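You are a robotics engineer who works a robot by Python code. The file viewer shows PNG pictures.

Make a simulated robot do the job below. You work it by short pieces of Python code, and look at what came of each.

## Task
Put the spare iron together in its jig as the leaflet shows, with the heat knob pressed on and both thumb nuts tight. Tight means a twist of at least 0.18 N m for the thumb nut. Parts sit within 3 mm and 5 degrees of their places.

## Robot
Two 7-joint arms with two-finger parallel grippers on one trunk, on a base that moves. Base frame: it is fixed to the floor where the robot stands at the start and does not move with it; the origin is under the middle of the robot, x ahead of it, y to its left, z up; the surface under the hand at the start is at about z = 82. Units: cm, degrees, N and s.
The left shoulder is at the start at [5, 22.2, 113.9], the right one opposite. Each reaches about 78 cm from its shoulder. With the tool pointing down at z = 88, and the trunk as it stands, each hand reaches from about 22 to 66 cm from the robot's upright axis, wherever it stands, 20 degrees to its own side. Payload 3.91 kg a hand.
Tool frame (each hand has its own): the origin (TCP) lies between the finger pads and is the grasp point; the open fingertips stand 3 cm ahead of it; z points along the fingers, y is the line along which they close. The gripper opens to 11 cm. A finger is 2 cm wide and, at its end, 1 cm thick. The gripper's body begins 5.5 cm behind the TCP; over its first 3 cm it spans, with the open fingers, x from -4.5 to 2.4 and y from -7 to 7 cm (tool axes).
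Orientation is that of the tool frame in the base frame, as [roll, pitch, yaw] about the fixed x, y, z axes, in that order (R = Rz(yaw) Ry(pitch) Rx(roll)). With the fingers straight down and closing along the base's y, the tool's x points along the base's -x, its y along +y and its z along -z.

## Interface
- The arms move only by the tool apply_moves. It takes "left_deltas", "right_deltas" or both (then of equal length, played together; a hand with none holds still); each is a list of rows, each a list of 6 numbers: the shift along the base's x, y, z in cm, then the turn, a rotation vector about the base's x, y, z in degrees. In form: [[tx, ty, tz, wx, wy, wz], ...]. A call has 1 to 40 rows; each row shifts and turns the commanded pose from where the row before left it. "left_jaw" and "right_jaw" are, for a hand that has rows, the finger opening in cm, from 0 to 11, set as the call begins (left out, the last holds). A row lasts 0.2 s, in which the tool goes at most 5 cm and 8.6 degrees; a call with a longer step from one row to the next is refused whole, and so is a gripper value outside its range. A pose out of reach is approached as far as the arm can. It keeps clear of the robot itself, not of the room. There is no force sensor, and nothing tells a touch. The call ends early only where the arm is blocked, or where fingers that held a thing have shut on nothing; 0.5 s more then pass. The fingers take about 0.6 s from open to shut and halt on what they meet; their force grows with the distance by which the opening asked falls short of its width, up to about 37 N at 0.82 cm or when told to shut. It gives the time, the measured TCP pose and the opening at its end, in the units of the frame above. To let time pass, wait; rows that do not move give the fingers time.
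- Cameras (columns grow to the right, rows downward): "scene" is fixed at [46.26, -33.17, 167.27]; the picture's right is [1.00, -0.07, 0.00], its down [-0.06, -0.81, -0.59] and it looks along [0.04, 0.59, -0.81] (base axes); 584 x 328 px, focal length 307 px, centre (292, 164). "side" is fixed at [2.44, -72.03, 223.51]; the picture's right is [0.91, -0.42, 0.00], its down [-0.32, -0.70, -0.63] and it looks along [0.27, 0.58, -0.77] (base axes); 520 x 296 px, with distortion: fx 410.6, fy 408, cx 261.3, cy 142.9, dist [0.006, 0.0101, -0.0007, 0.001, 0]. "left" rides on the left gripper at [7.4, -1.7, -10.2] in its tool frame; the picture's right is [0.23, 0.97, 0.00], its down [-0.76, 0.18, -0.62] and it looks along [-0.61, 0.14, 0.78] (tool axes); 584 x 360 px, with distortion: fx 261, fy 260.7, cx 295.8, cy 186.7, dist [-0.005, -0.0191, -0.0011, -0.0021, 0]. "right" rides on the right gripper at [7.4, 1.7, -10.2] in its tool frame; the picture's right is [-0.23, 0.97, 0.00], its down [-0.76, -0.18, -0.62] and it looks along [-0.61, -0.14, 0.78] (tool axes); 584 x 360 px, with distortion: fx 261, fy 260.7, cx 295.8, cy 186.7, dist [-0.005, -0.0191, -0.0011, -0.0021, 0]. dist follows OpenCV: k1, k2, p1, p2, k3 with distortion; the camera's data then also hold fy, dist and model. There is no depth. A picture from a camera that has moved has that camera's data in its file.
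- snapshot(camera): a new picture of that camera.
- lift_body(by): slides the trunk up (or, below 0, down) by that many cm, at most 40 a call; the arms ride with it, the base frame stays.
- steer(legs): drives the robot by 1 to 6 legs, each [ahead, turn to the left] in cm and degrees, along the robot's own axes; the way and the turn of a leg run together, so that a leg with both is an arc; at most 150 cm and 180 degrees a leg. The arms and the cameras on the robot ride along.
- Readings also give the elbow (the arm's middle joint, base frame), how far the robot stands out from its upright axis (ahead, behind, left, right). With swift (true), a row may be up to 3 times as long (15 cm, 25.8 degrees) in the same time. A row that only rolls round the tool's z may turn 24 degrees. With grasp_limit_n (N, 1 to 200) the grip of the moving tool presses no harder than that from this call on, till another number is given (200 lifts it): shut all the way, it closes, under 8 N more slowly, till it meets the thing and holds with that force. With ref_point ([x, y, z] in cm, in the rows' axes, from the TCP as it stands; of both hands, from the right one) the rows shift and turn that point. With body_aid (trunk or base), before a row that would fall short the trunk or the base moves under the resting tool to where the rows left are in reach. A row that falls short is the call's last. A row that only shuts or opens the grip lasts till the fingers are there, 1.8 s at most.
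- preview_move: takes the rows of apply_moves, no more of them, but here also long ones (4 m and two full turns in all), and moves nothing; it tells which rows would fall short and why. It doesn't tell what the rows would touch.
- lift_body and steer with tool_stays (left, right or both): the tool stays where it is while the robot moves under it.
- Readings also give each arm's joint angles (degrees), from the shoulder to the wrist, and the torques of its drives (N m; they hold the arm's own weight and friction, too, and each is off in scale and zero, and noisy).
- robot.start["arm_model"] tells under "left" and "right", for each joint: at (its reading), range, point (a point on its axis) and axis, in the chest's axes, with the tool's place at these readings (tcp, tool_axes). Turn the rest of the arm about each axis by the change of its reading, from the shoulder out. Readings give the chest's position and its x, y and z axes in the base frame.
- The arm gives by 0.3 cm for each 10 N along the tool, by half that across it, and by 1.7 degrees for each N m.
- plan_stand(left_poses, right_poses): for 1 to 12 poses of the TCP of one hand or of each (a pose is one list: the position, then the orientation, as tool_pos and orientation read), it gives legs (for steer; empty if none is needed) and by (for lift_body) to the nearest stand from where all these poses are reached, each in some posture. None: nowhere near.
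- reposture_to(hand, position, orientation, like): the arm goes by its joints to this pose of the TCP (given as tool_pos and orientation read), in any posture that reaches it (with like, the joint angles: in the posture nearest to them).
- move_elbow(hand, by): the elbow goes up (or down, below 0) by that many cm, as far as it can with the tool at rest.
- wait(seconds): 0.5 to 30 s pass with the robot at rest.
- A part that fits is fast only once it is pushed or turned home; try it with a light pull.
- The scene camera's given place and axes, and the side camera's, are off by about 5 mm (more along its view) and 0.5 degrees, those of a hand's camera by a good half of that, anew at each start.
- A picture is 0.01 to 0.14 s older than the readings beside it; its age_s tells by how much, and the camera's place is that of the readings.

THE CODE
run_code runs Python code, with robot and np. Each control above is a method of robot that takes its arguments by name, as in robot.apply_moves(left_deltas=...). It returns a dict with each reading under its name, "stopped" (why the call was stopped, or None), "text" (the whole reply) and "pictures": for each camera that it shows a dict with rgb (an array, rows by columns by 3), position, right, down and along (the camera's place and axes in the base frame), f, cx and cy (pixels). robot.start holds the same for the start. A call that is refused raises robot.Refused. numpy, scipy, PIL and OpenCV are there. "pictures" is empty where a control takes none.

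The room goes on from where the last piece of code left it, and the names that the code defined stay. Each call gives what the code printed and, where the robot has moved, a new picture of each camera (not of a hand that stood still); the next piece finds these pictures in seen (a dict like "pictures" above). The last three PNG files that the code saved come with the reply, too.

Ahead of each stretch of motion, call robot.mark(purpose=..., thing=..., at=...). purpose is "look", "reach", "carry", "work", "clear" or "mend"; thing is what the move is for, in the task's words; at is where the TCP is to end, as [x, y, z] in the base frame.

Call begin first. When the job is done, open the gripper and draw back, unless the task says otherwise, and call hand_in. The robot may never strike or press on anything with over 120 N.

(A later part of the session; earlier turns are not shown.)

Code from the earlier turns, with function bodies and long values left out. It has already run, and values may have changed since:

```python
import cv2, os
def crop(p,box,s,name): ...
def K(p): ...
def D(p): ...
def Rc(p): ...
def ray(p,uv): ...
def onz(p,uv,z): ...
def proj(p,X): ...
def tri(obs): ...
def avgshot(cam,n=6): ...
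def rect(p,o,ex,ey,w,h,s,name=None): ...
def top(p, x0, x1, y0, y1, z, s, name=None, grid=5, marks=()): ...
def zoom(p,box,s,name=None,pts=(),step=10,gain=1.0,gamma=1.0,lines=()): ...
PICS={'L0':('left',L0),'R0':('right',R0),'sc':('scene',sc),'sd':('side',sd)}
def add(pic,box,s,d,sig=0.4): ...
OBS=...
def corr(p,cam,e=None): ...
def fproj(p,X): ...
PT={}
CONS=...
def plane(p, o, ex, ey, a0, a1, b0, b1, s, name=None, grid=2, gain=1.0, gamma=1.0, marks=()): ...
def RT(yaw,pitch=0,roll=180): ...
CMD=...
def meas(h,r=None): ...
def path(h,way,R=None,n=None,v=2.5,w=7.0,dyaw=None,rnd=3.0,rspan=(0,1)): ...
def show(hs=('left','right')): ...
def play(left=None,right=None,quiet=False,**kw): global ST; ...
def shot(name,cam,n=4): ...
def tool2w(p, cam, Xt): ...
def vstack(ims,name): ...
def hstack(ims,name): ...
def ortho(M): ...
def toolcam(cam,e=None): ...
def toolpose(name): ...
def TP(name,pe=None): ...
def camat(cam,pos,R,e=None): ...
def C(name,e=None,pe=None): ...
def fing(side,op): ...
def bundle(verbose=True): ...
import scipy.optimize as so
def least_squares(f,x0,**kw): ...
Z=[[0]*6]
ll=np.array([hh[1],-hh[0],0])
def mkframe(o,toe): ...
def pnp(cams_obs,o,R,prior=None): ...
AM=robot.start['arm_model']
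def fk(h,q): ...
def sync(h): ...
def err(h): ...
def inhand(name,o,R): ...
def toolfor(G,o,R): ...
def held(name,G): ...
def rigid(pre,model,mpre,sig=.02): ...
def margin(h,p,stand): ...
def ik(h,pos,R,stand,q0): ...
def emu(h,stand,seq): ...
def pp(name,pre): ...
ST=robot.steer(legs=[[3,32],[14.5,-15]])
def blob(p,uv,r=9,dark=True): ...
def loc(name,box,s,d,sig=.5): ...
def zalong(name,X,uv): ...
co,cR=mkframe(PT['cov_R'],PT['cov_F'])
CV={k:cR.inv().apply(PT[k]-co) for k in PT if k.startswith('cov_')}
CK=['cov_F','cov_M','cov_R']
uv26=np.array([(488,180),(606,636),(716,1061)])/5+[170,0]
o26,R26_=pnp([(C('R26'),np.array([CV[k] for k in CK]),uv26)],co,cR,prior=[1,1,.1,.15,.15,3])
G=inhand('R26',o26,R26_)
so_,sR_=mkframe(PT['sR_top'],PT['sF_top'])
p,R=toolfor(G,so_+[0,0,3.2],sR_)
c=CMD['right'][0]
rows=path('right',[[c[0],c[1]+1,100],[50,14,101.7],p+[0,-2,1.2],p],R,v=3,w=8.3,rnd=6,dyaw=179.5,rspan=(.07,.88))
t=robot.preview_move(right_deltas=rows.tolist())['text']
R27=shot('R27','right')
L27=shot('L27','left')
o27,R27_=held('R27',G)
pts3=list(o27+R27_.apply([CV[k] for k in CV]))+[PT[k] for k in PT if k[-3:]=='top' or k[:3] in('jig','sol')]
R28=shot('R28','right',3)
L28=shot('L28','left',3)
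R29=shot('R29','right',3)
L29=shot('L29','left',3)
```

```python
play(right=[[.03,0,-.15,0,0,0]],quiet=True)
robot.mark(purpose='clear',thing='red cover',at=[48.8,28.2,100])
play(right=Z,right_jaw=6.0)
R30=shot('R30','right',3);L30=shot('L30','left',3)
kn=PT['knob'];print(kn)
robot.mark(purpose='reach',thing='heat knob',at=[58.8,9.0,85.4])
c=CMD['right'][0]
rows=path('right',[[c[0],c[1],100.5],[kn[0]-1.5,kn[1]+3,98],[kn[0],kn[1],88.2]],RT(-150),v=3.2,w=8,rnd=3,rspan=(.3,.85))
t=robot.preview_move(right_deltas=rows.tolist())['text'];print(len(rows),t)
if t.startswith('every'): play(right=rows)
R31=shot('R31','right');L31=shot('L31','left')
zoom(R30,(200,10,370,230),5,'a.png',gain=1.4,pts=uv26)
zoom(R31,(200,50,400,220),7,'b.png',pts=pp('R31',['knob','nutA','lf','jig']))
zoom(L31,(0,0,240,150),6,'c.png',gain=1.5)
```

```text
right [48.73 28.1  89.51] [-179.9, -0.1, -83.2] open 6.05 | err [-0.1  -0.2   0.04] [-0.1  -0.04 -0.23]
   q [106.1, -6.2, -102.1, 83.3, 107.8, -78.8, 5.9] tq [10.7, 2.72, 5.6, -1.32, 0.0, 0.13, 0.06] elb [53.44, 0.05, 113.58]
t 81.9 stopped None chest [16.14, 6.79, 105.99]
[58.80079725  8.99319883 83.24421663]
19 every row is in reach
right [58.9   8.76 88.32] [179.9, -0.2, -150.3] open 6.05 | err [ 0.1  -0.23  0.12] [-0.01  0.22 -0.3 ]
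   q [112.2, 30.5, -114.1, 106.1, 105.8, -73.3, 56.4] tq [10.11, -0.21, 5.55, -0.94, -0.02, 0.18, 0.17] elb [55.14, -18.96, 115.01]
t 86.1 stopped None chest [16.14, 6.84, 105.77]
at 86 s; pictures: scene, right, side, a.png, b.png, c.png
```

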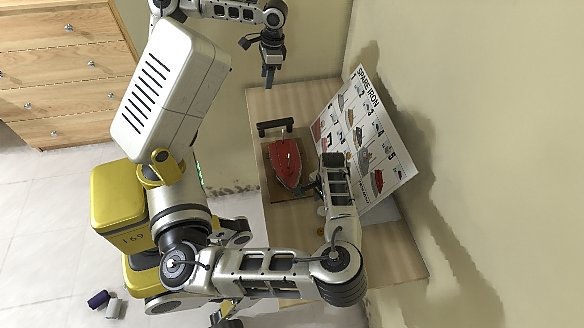

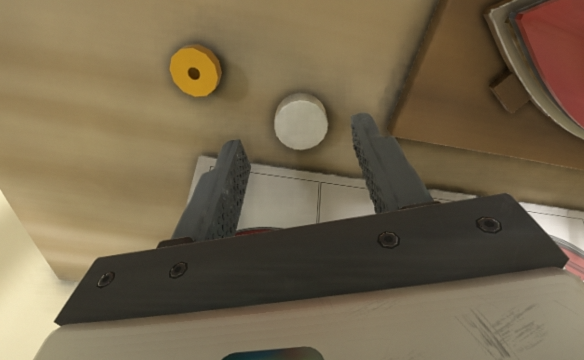

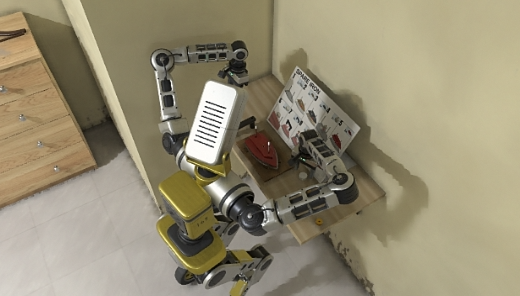

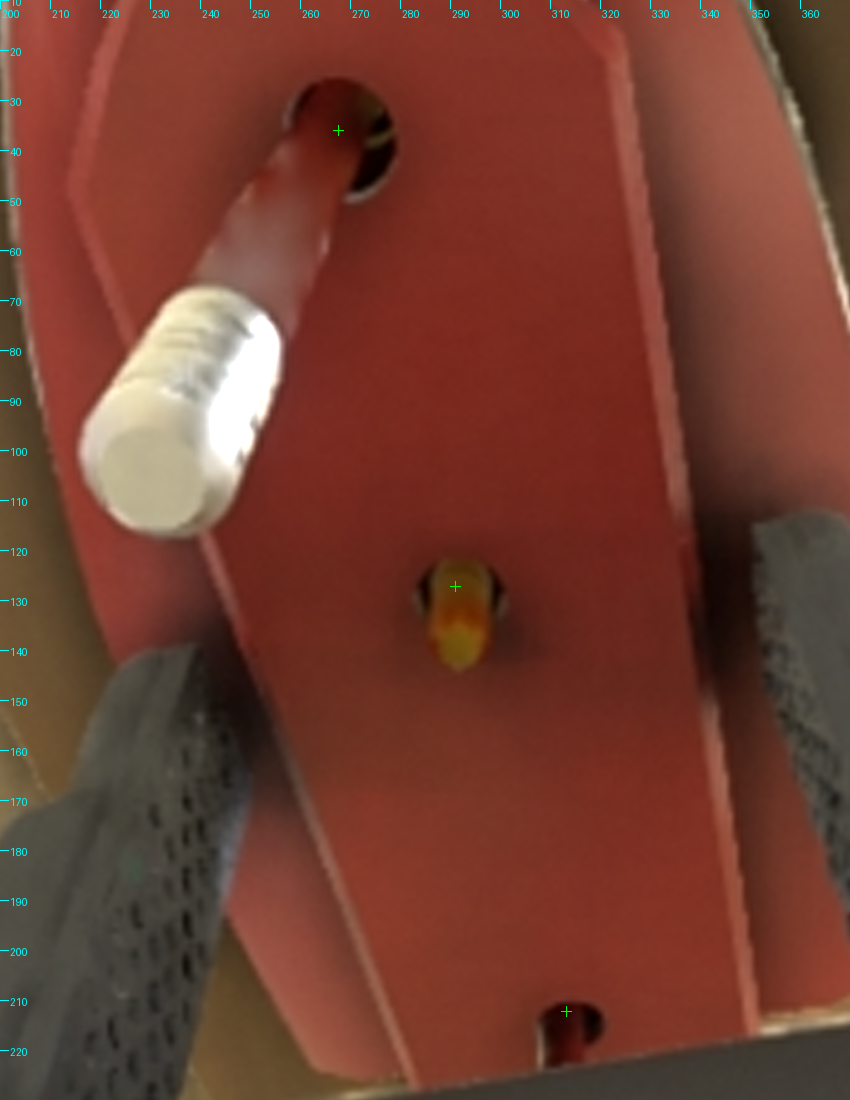

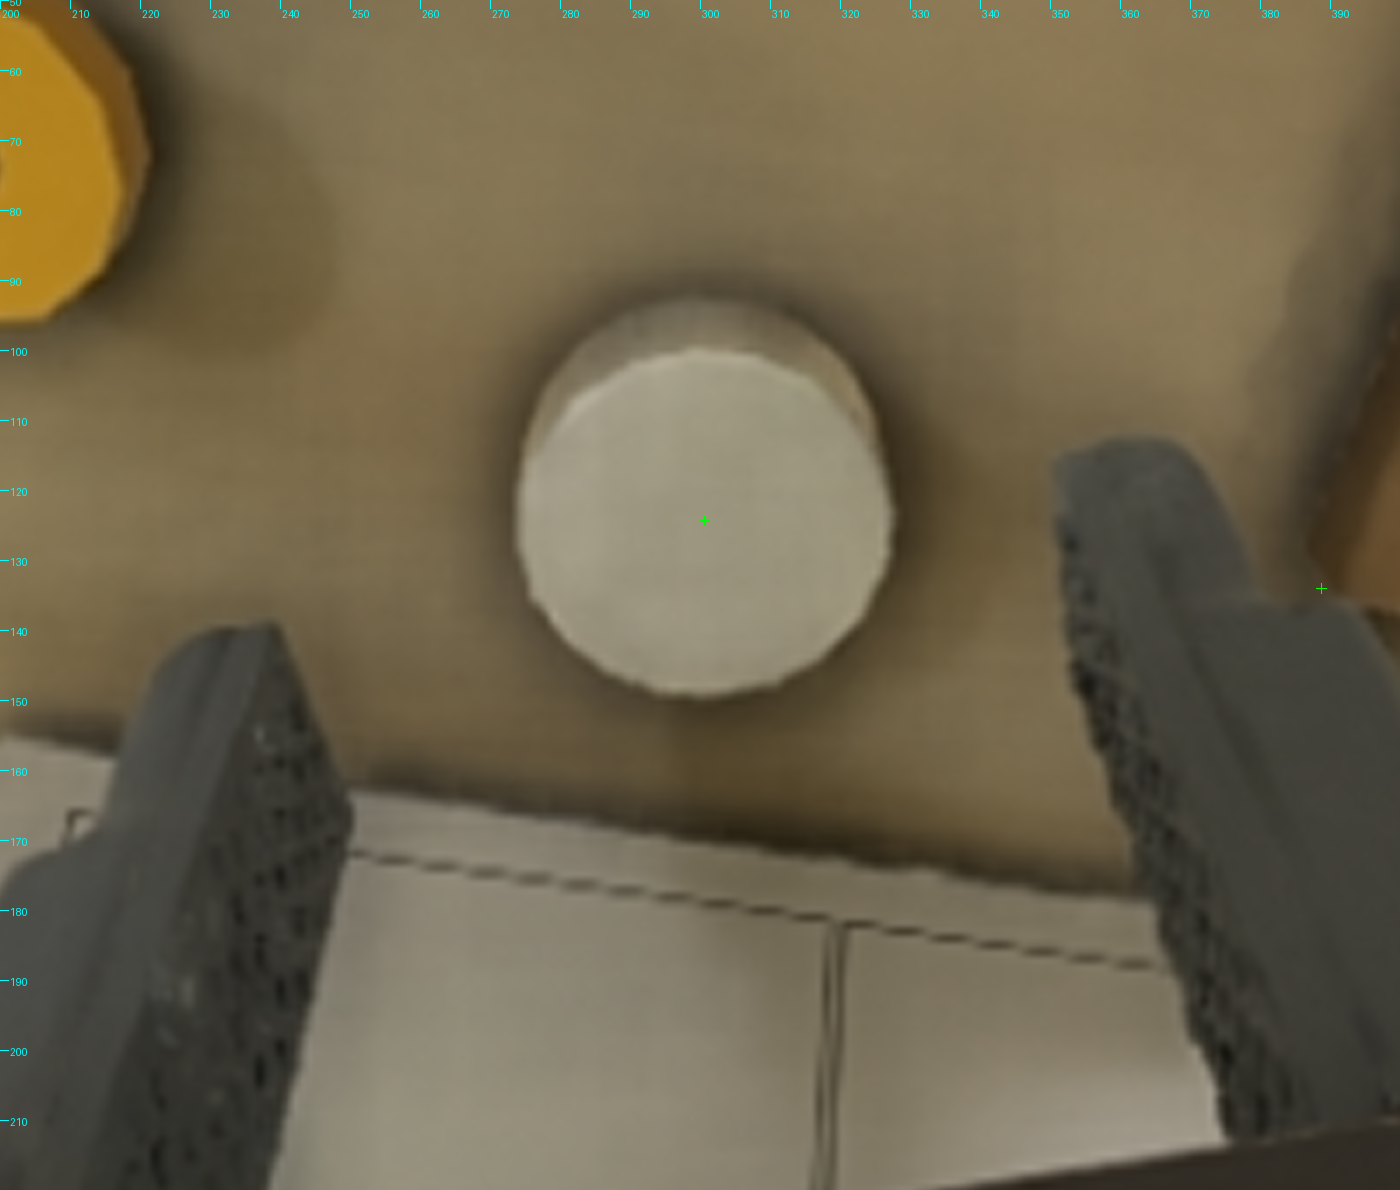

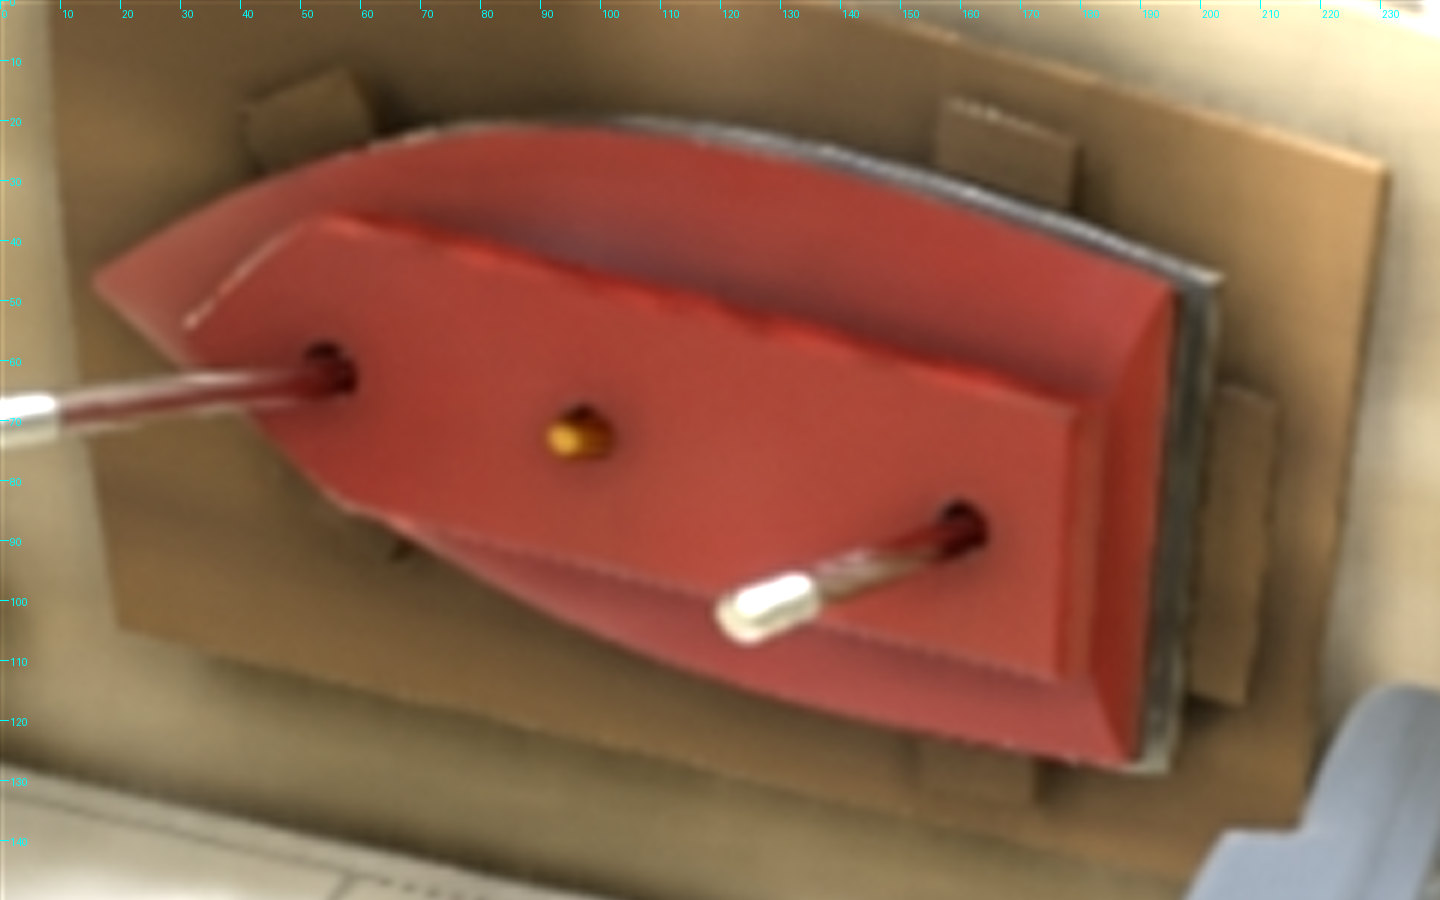

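```python
from scipy.ndimage import map_coordinates
def circfit(c,ctr,r,angs=None,span=.25,chan=None):
    g=np.asarray(c['rgb'],float); g=g.mean(2) if chan is None else g@np.array(chan)
    angs=np.radians(np.arange(0,360,4) if angs is None else angs); rr=r+np.linspace(-span,span,51); P_=[]
    for a in angs:
        e=np.array([np.cos(a),np.sin(a),0]); uv=fproj(c,ctr+rr[:,None]*e); v=map_coordinates(g,[uv[:,1],uv[:,0]],order=3)
        P_.append((ctr+rr[np.abs(np.gradient(v)).argmax()]*e)[:2])
    P_=np.array(P_); s=so.least_squares(lambda x:np.linalg.norm(P_-x[:2],axis=1)-x[2],np.r_[ctr[:2],r],loss='cauchy',f_scale=.03)
    return np.r_[s.x[:2],ctr[2]],s.x[2],np.median(np.abs(s.fun)),P_
kc,kr,e,_=circfit(C('R31'),PT['knob'],1.7);print(kc,kr,e)
OBS[:]=[o for o in OBS if o[1]!='sh_t' or o[0]=='R24']
OBS.append(('R31','knob',fproj(C('R31'),kc)[0],.3));OBS.append(('R31','nutA',blob(R31,(194,73),9),.4))
add('R30',(200,10),5,dict(sF_top=(154,476,.7),sh_t=(458,647,.5),c2_F=(341,141,.7),c2_M=(461,595,.7),c2_R=(572,1026,.7)))
add('L31',(0,0),6,dict(sh_t=(563,439,.5),c2_F=(329,369,.7),c2_M=(587,431,.7),c2_R=(961,527,.7),sR_top=(738,618,.7),jig_hn=(1389,167,.7),sole_hn=(1222,274,.7),sole_hf=(1172,774,.7),c2_toe=(90,282,.7),c2_hf=(1173,289,.7),c2_hn=(1135,763,.7)))
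o_,R_=held('R30',G)
for o in OBS:
    if o[1].startswith('c2_'): PT[o[1]]=o_+R_.apply(CV['cov_'+o[1][3:]])
CONS.append(rigid('c2_',CV,'cov_',.04))
bundle(['c2_','sh_','knob','sF_top','sR_top','p2_F','p2_R'])
dirc=(C('R31')['position']-PT['knob'])*[1,1,0];dirc/=np.linalg.norm(dirc)
print('knob height',zalong('R31',PT['knob']+kr*dirc,np.array([700,294])/7+[200,50]))
print('leaflet edge',[(onz(C('R31'),np.array(u)/7+[200,50],82.5)-PT['knob'])@ll for u in[(360,790),(1140,900)]])
```

```text
[58.91435295  9.02972563 83.24421663] 1.6846389546069918 0.012721258259605128
L0 rms 0.23 [ 0.02  0.01  0.02 -0.01 -0.03 -0.01] []
R0 rms 0.29 [ 0.02  0.1  -0.03 -0.01 -0.    0.04] []
sc rms 0.28  []
sd rms 0.50  []
L1 rms 0.07 [-0.01 -0.02  0.01 -0.    0.    0.  ] []
L6 rms 0.25 [ 0.01 -0.    0.02  0.02  0.01  0.01] []
R6 rms 0.15 [ 0.01  0.01 -0.   -0.   -0.01 -0.  ] []
L8 rms 0.11 [-0.04  0.02  0.02  0.01  0.    0.  ] []
L10 rms 0.29 [ 0.02 -0.03  0.02 -0.02 -0.01  0.01] []
R10 rms 0.29 [ 0.03 -0.01 -0.03 -0.02 -0.01 -0.02] []
L11 rms 0.20 [-0.01 -0.02 -0.01 -0.    0.01 -0.01] []
R11 rms 0.15 [-0.02  0.03  0.02  0.    0.01 -0.01] []
R12 rms 0.15 [ 0.02 -0.06 -0.01 -0.01 -0.   -0.  ] []
R15 rms 0.10 [-0.01 -0.02 -0.   -0.    0.   -0.  ] []
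R16 rms 0.06 [-0.01 -0.01 -0.   -0.    0.   -0.  ] []
R17 rms 0.09 [-0.04  0.   -0.01  0.   -0.   -0.  ] []
R19 rms 0.23 [-0.09 -0.01  0.06 -0.02 -0.    0.02] []
R20 rms 0.29 [ 0.   -0.02 -0.02 -0.   -0.    0.  ] []
L20 rms 0.28 [ 0.01  0.04 -0.02  0.02 -0.01 -0.  ] []
R24 rms 0.15 [ 0.06 -0.    0.    0.01 -0.   -0.  ] []
R25 rms 0.16 [-0.   -0.07 -0.01 -0.01  0.    0.  ] []
L25 rms 0.17 [ 0.01  0.02 -0.01  0.01 -0.    0.  ] []
R30 rms 0.20 [ 0.02  0.06  0.03 -0.01  0.    0.  ] []
R31 rms 0.04 [-0.06 -0.02 -0.02 -0.    0.   -0.  ] []
L31 rms 0.32 [ 0.02  0.02 -0.02  0.01 -0.01  0.  ] []
tool obs rms 0.42
left [ 0.18  0.03  0.63 -0.22 -0.09  0.04] [0.02 0.06 0.09 0.08 0.06 0.05]
right [-0.11  0.2   0.22 -0.    0.17 -0.17] [0.02 0.06 0.09 0.08 0.06 0.05]
scene [-0.05  0.29 -0.23 -0.32  0.2   0.01] [0.35 0.33 0.19 0.18 0.2  0.14]
side [ 0.05  0.06 -0.09 -0.09 -0.   -0.07] [0.44 0.46 0.4  0.15 0.14 0.15]
c2_F [49.36 22.62 87.78] [0.04 0.04 0.13]
c2_M [48.87 26.76 87.72] [0.04 0.04 0.13]
c2_R [48.13 32.93 87.68] [0.04 0.05 0.13]
c2_hf [43.42 34.79 85.21] [0.07 0.06 0.18]
c2_hn [52.25 35.84 85.31] [0.07 0.06 0.17]
c2_toe [50.12 16.42 85.25] [0.08 0.05 0.15]
knob [58.83  9.   83.26] [0.05 0.04 0.13]
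p2_F [49.42 22.65 84.91] [0.04 0.04 0.12]
p2_R [48.19 32.99 84.96] [0.05 0.04 0.13]
sF_top [49.48 22.65 94.95] [0.03 0.03 0.12]
sR_top [48.25 32.99 94.95] [0.03 0.03 0.12]
sh_t [48.89 26.87 88.53] [0.03 0.04 0.12]
knob height (array([-1.34]), array([-0.7,  0. ]))
leaflet edge [np.float64(3.8328864663624764), np.float64(3.7744766684231634)]
at 86 s; pictures: none, as the robot has not moved
```

```python
d=PT['knob']+[0,0,2.0]-TP('R31')[0];print(d)
play(right=path('right',[CMD['right'][0]+d],v=1.2),right_jaw=5.0)
if np.abs(err('right')).max()<.35: play(right=Z,right_jaw=0,grasp_limit_n=200)
R32=shot('R32','right')
ang=np.r_[np.arange(-55,56,4),np.arange(140,221,4)]-150
kc2,kr2,e,P_=circfit(C('R32'),PT['knob'],kr,angs=ang);print(kc2,kr2,e)
tp,tR=TP('R32');KG=tR.inv().apply(kc2-tp);print(KG)
zoom(R32,(220,80,380,210),8,'a.png',pts=fproj(C('R32'),np.c_[P_,np.full(len(P_),kc2[2])]))
```

```text
[-0.06827916  0.21655849 -3.09128577]
right [58.72  9.06 85.32] [179.9, -0.2, -150.3] open 5.07 | err [-0.01 -0.15  0.21] [-0.01  0.22 -0.3 ]
   q [108.7, 29.6, -115.7, 106.4, 102.1, -70.3, 58.1] tq [10.5, 0.42, 5.63, -0.8, -0.07, 0.22, 0.16] elb [56.0, -18.09, 113.6]
t 87.2 stopped None chest [16.15, 6.84, 105.77]
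right [58.7   9.06 85.3 ] [179.9, -0.2, -150.3] open 3.29 | err [-0.03 -0.15  0.19] [-0.01  0.22 -0.3 ]
   q [108.7, 29.6, -115.7, 106.4, 102.0, -70.3, 58.2] tq [11.14, 0.42, 5.73, -1.18, 0.01, 0.11, 0.05] elb [56.0, -18.09, 113.6]
t 88.2 stopped None chest [16.14, 6.84, 105.77]
[58.92061867  9.13600272 83.26019022] 1.6782076790047993 0.011681572483201785
[-0.2410269  -0.0214649   2.03885791]
at 88 s; pictures: scene, right, side, a.png
```

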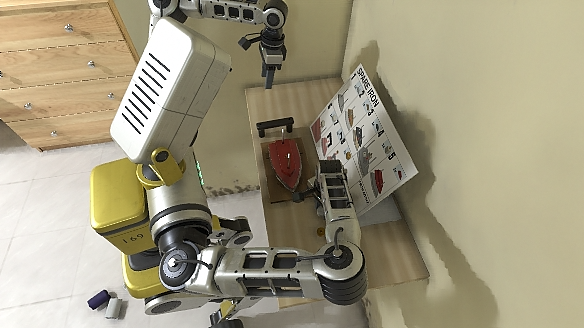

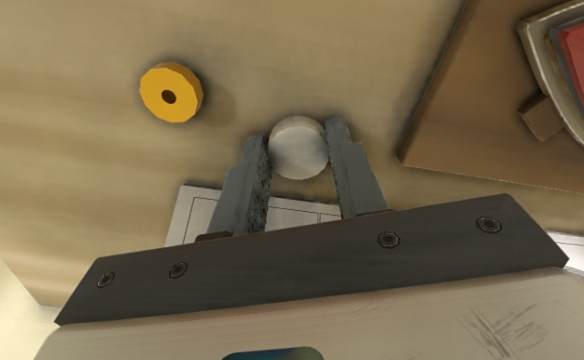

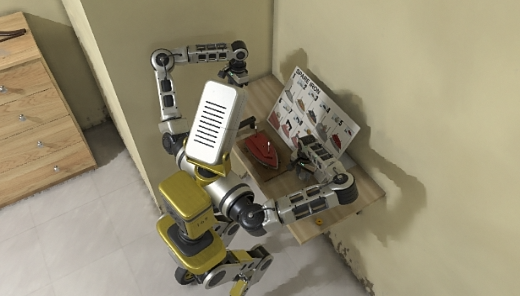

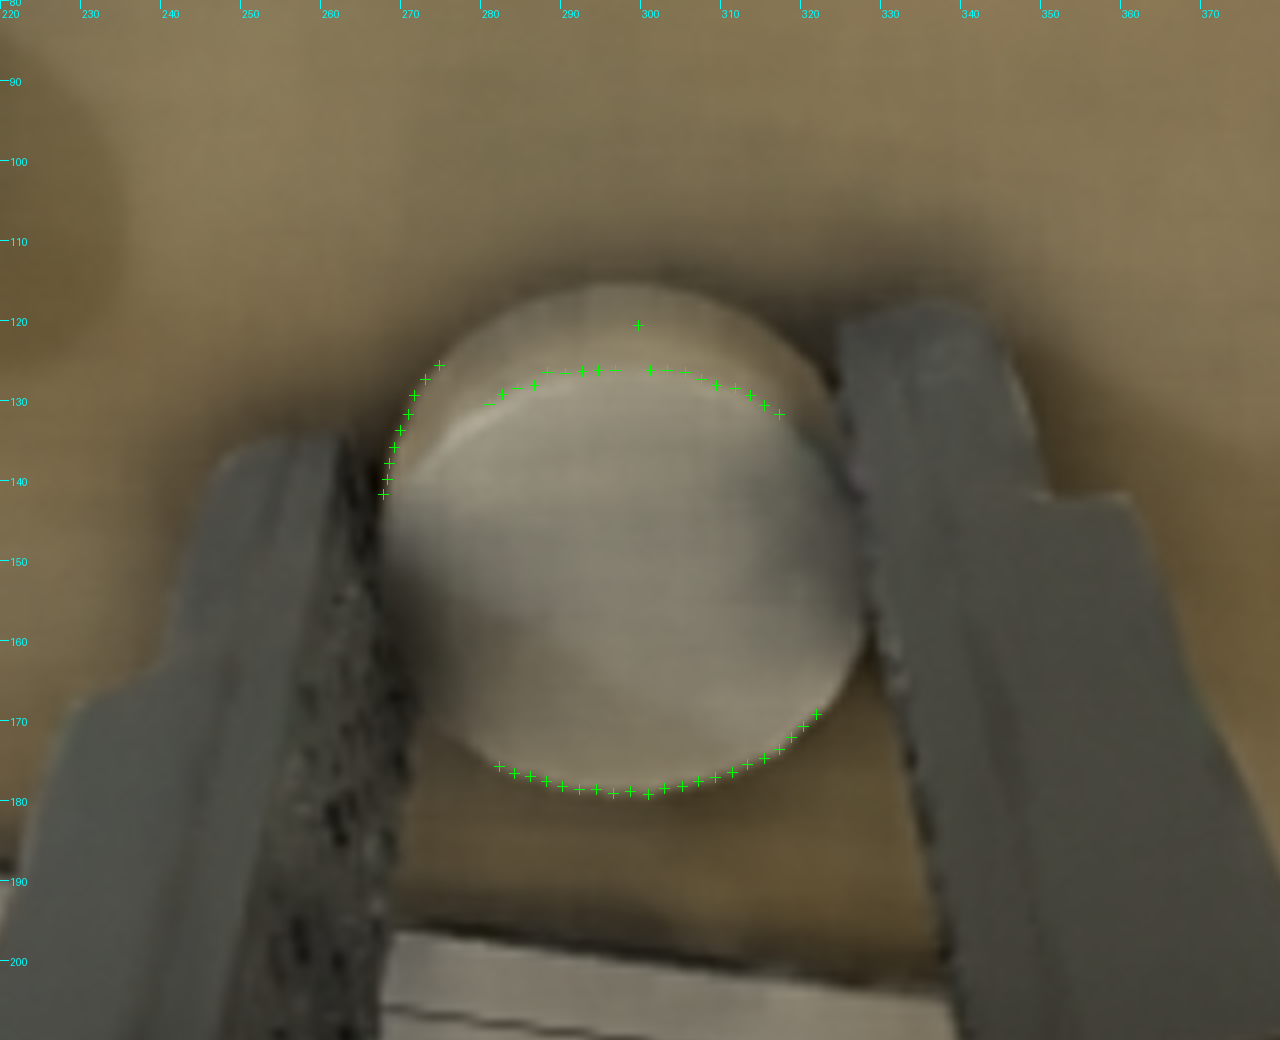

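```python
loc('R32',(0,0),1,dict(nutA=blob(R32,(168,96),11)))
kc2,kr2,e,P_=circfit(C('R32'),PT['knob'],kr,angs=ang);tp,tR=TP('R32');KG=tR.inv().apply(kc2-tp);print(kc2,kr2,KG,circfit(C('R31'),PT['knob'],1.7)[:2])
R=RT(-83.2); p=PT['sh_t']+[0,0,1.3+.5]-R.apply(KG);print(p)
robot.mark(purpose='carry',thing='heat knob',at=(p-[0,0,.5]).round(1).tolist())
c=CMD['right'][0]; pc=p+[.08,.08,-.1]
rows=path('right',[c+[-1.5,0,10],[52,19,101],[pc[0],pc[1],100.8],pc],R,v=3.2,w=8,rnd=3,rspan=(.12,.65))
t=robot.preview_move(right_deltas=rows.tolist())['text'];print(len(rows),t)
if t.startswith('every'): play(right=rows)
R33=shot('R33','right');L33=shot('L33','left')
def ring(c,r,n=48): a=np.linspace(0,2*np.pi,n);return c+r*np.c_[np.cos(a),np.sin(a),0*a]
tp,tR=TP('R33');k3=tp+tR.apply(KG);print(PT['sh_t']-k3)
st=['c2_','sh_','sF_top','sR_top']
zoom(R33,(210,20,370,220),6,'a.png',pts=pp('R33',st),gain=1.4,lines=[fproj(C('R33'),ring(k3,kr2))])
zoom(L33,(40,30,180,120),9,'b.png',pts=pp('L33',st),gain=1.6,lines=[fproj(C('L33'),ring(k3-[0,0,z],kr2)) for z in(0,1.3)])
```

```text
R32 pose fix [-0.09 -0.04 -0.03  0.    0.   -0.01] res [-0.  -0.2]
[58.81489519  9.08264602 83.26019022] 1.673252528960832 [-0.22296782 -0.02176384  2.01242907] (array([58.8370155 ,  8.99731621, 83.26019022]), np.float64(1.6814942374667903))
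[48.89638467 26.65100615 92.34647705]
19 every row is in reach
right [49.03 26.57 92.36] [180.0, -0.2, -83.5] open 3.29 | err [ 0.05 -0.16  0.11] [-0.2  -0.02 -0.3 ]
   q [109.0, -2.9, -99.9, 86.1, 109.9, -81.2, 5.9] tq [10.21, 2.22, 5.64, -1.23, -0.01, 0.18, 0.15] elb [53.22, -1.66, 115.23]
t 92.3 stopped None chest [16.28, 6.77, 105.98]
[-0.16538578  0.09552138 -1.82855463]
at 92 s; pictures: scene, right, side, a.png, b.png
```

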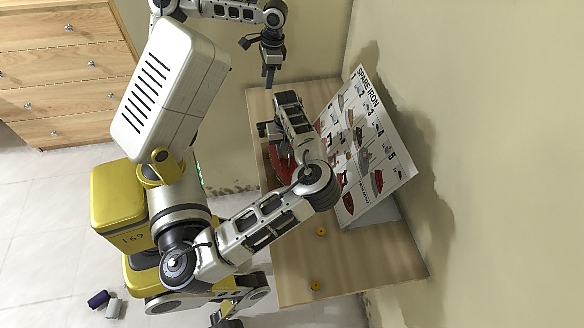

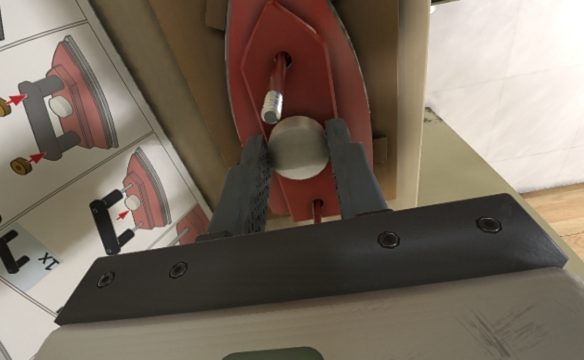

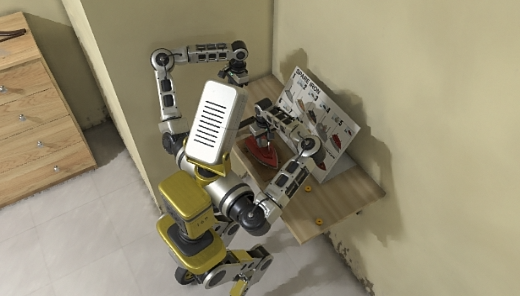

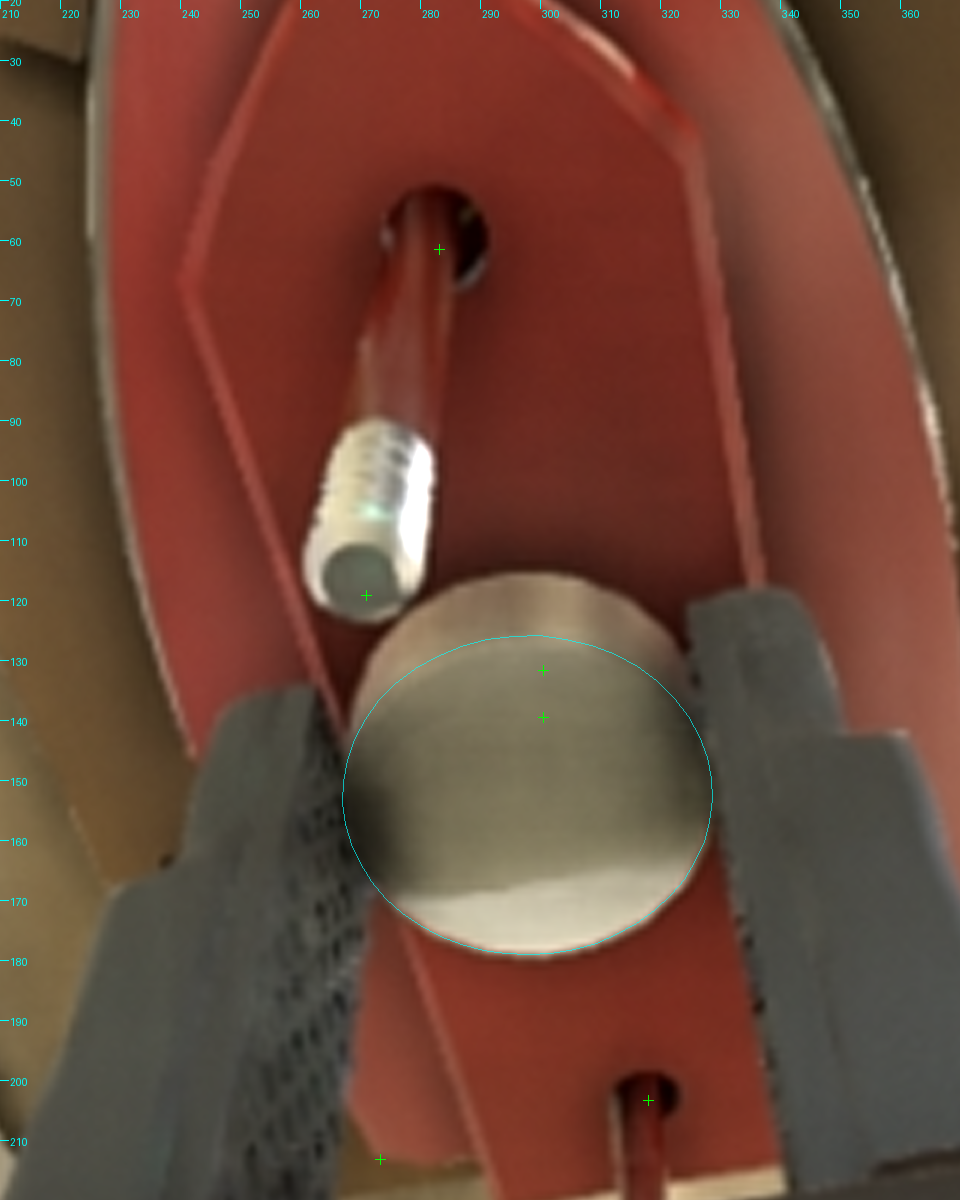

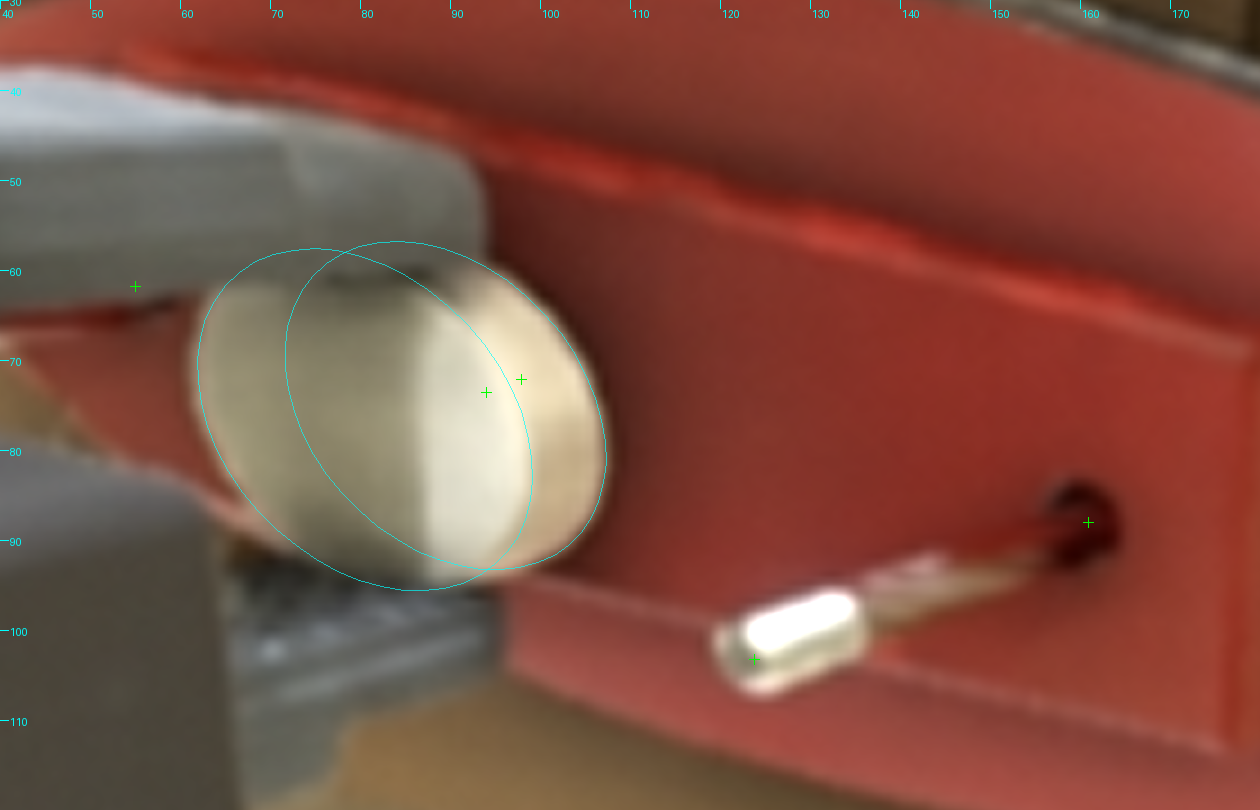

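```python
loc('R33',(210,20),6,dict(sF_top=(360,580),c2_F=(436,239),c2_R=(645,1094)))
tp,tR=TP('R33');k3=tp+tR.apply(KG);d=PT['sh_t']-k3;print(d)
def jac(h,q):
    m=AM[h]; R=np.eye(3); t=np.zeros(3); ax=[];pt=[]
    for i in range(7):
        a=np.array(m['axis'][i]);a=a/np.linalg.norm(a);p=np.array(m['point'][i]); pt.append(R@p+t);ax.append(R@a)
        Ri=cv2.Rodrigues(a*np.radians(q[i]-m['at'][i]))[0]; t=R@(p-Ri@p)+t; R=R@Ri
    e=R@np.array(m['tcp'])+t; return np.array([np.cross(a,e-p)/100 for a,p in zip(ax,pt)])
def tq(h='right',n=6):
    T=np.array([robot.snapshot(camera='side')[h+'_joint torques'] for i in range(n)]);return T.mean(0),T.std(0)
def force(t0,t1,h='right'):
    J=jac(h,ST[h+'_joint angles']); w=1/np.array([.4,.4,.3,.3,.08,.08,.05])
    F=np.linalg.lstsq(J*w[:,None],(np.array(t1)-t0)*w,rcond=None)[0]; return (np.array(ST['chest axes']).T@F).round(1)
try:
    T0,sd_=tq();print(T0,sd_)
except Exception as ex_:
    print('no torques in snapshots',repr(ex_));T0=np.array(ST['right_joint torques'])
robot.mark(purpose='work',thing='heat knob',at=[48.9,26.65,91.1])
play(right=[[d[0],d[1],-.2,0,0,0],[0,0,-.35,0,0,0],[0,0,-.3,0,0,0]])
print(force(T0,ST['right_joint torques']))
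R34=shot('R34','right',3);L34=shot('L34','left',3)
def knobview(r,l,name='a.png'):
    tp,tR=TP(r);k3=tp+tR.apply(KG)
    hstack([zoom(PICS[r][1],(240,40,350,215),5,pts=pp(r,st),gain=1.4,lines=[fproj(C(r),ring(k3,kr2))]),zoom(PICS[l][1],(50,35,140,115),10,gain=1.6,lines=[fproj(C(l),ring(k3-[0,0,z],kr2)) for z in(0,1.3)])],name);print('knob top',k3)
knobview('R34','L34')
```

```text
R33 pose fix [-0.03  0.07  0.04  0.01  0.    0.01] res [-0.  -0.  -0.   0.1  0.2  0.1]
[-0.13878359  0.02331946 -1.8656827 ]
no torques in snapshots KeyError('right_joint torques')
right [48.87 26.59 91.69] [180.0, -0.1, -83.5] open 3.29 | err [ 0.03 -0.16  0.29] [-0.1  -0.01 -0.3 ]
   q [108.4, -2.9, -100.4, 86.8, 109.2, -80.4, 6.5] tq [9.58, 2.44, 5.34, -1.9, -0.09, 0.11, 0.18] elb [53.42, -1.6, 114.66]
t 93.3 stopped None chest [16.27, 6.77, 105.98]
[ 0.7 -0.1 -0.9]
knob top [48.86669661 26.83474991 89.66852169]
at 93 s; pictures: scene, right, side, a.png
```

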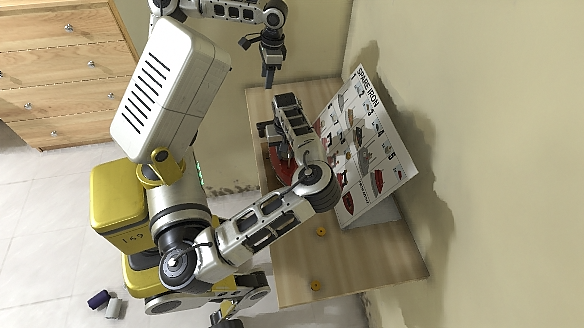

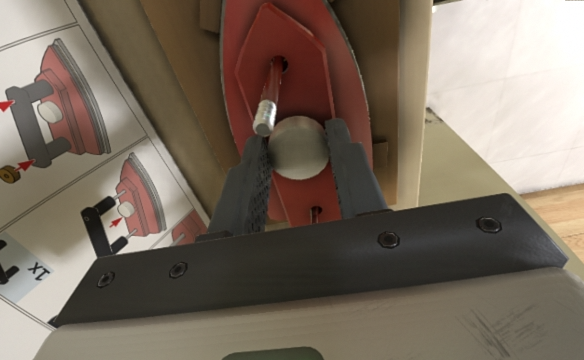

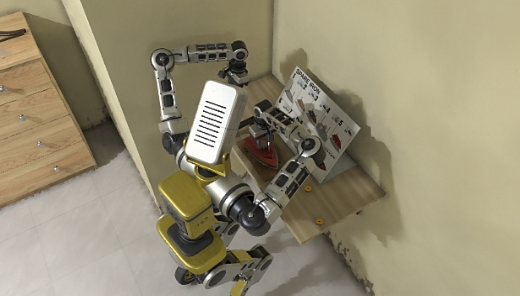

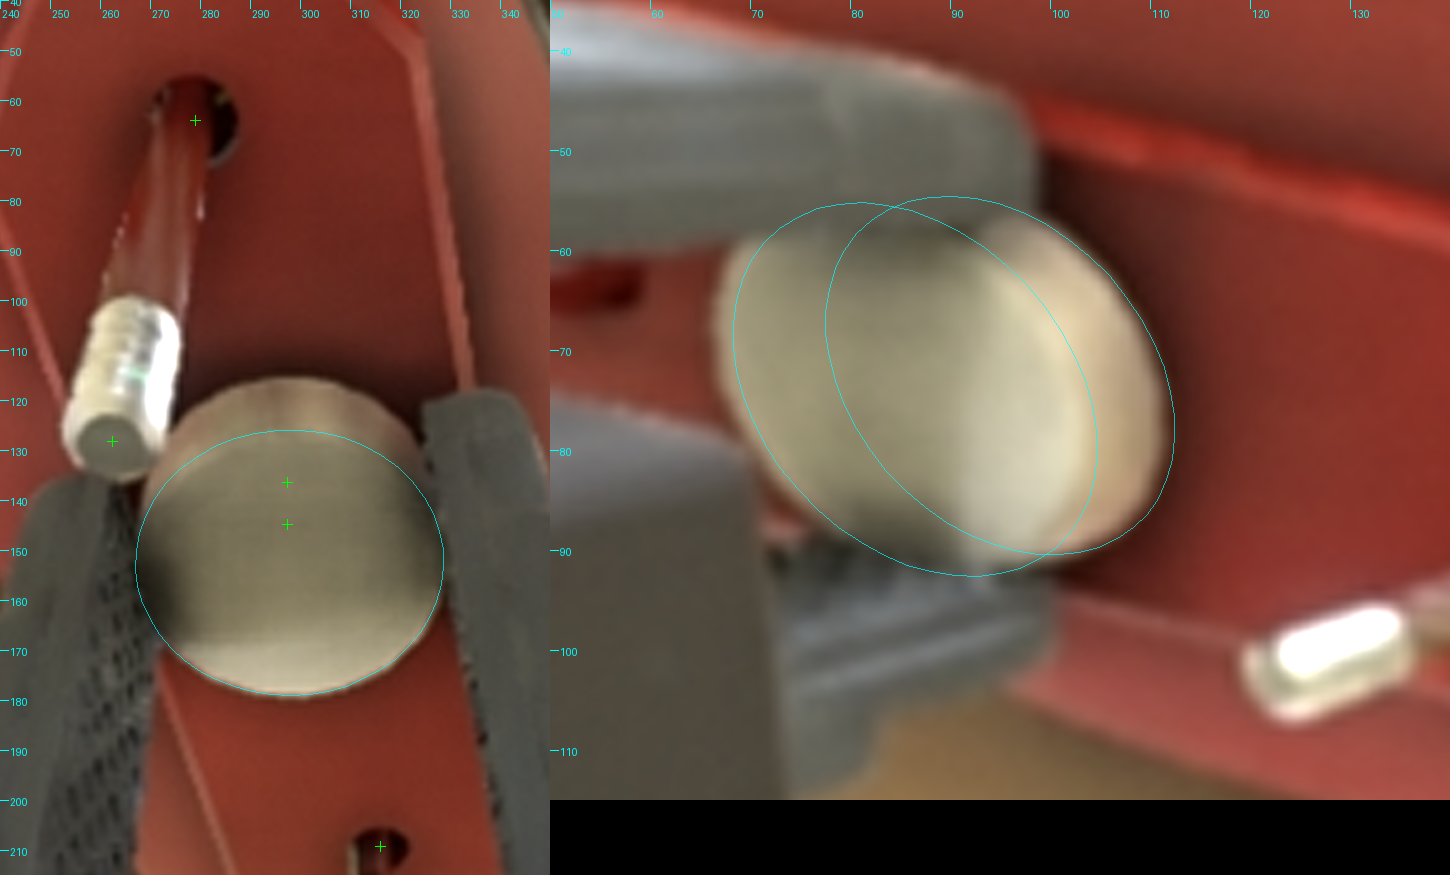

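```python
T0=np.array([10.3,2.2,5.6,-1.5,-.02,.13,.1])
for i in range(3):
    play(right=[[0,0,-.22,0,0,0]]*2,quiet=True)
    F=force(T0,ST['right_joint torques']);print(meas('right')[0],err('right').round(2),ST['right_orientation'],F,ST['right_opening'])
    if F[2]<-24: break
R35=shot('R35','right',3);L35=shot('L35','left',3);knobview('R35','L35')
```

```text
[48.76 26.61 91.21] [-0.08 -0.14  0.25] [-179.9, -0.2, -83.5] [-0.2 -0.1 -0.4] 3.29
[48.92 26.73 91.1 ] [ 0.08 -0.02  0.58] [-179.8, -0.1, -83.4] [-0.9  0.5 -4.4] 3.29
[48.91 26.73 91.09] [ 0.07 -0.02  1.01] [-179.7, 0.0, -83.5] [ -0.9   2.2 -14.7] 3.29
knob top [48.90675606 26.89083351 89.08285353]
at 95 s; pictures: scene, right, side, a.png
```

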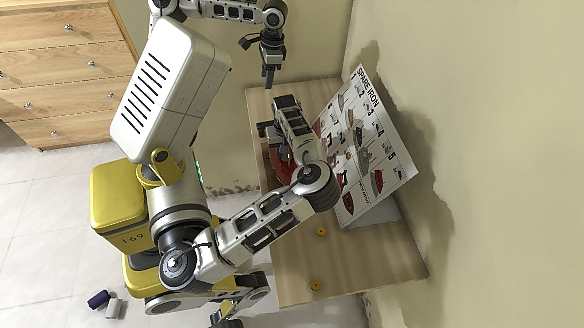

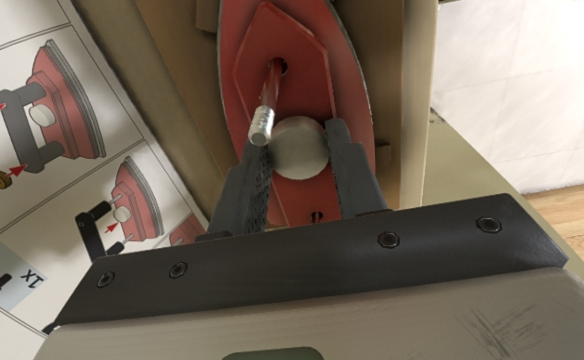

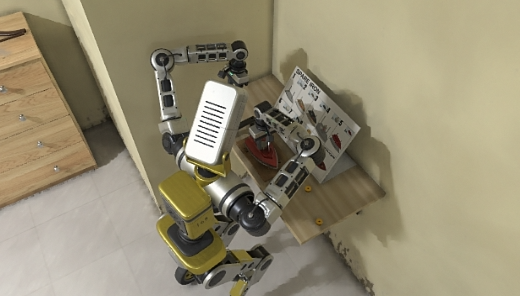

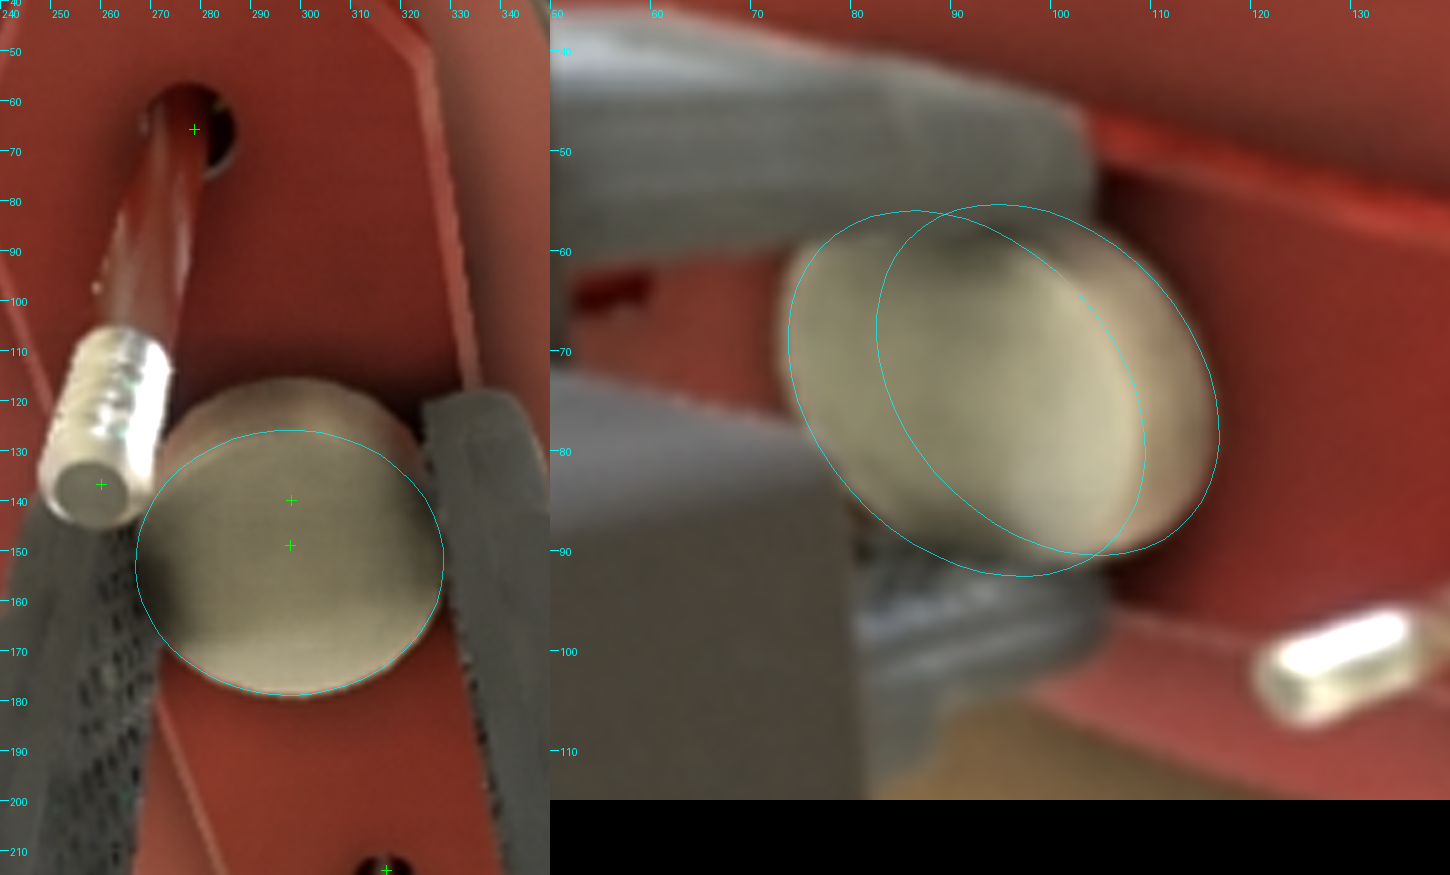

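```python
play(right=[[0,0,-.3,0,0,0]]*2,quiet=True)
print(meas('right')[0],err('right').round(2),force(T0,ST['right_joint torques']))
R36=shot('R36','right',3);L36=shot('L36','left',3)
z0=meas('right')[0][2]; up=(z0+.6-.1)-CMD['right'][0][2];print(up)
play(right=[[0,0,up*f,0,0,0] for f in(.3,.3,.2,.1,.1)],quiet=True)
print(meas('right')[0],err('right').round(2),force(T0,ST['right_joint torques']))
R37=shot('R37','right',3);L37=shot('L37','left',3)
vstack([zoom(l,(30,10,230,135),6,gain=1.6,pts=np.array([(961,527),(1173,289),(1135,763),(1222,274),(1172,774),(1076,407)])/6) for l in(L34,L37)],'a.png')
hstack([zoom(PICS[r][1],(215,0,385,225),4,gain=1.5,pts=pp(r,st)) for r in('R34','R37')],'b.png')
```

```text
[48.91 26.7  90.96] [ 0.07 -0.05  1.48] [ -0.2   3.4 -24.3]
1.9835229543960509
[48.88 26.66 91.67] [ 0.04 -0.09  0.21] [-0.1 -0.5  2.6]
at 97 s; pictures: scene, right, side, a.png, b.png
```

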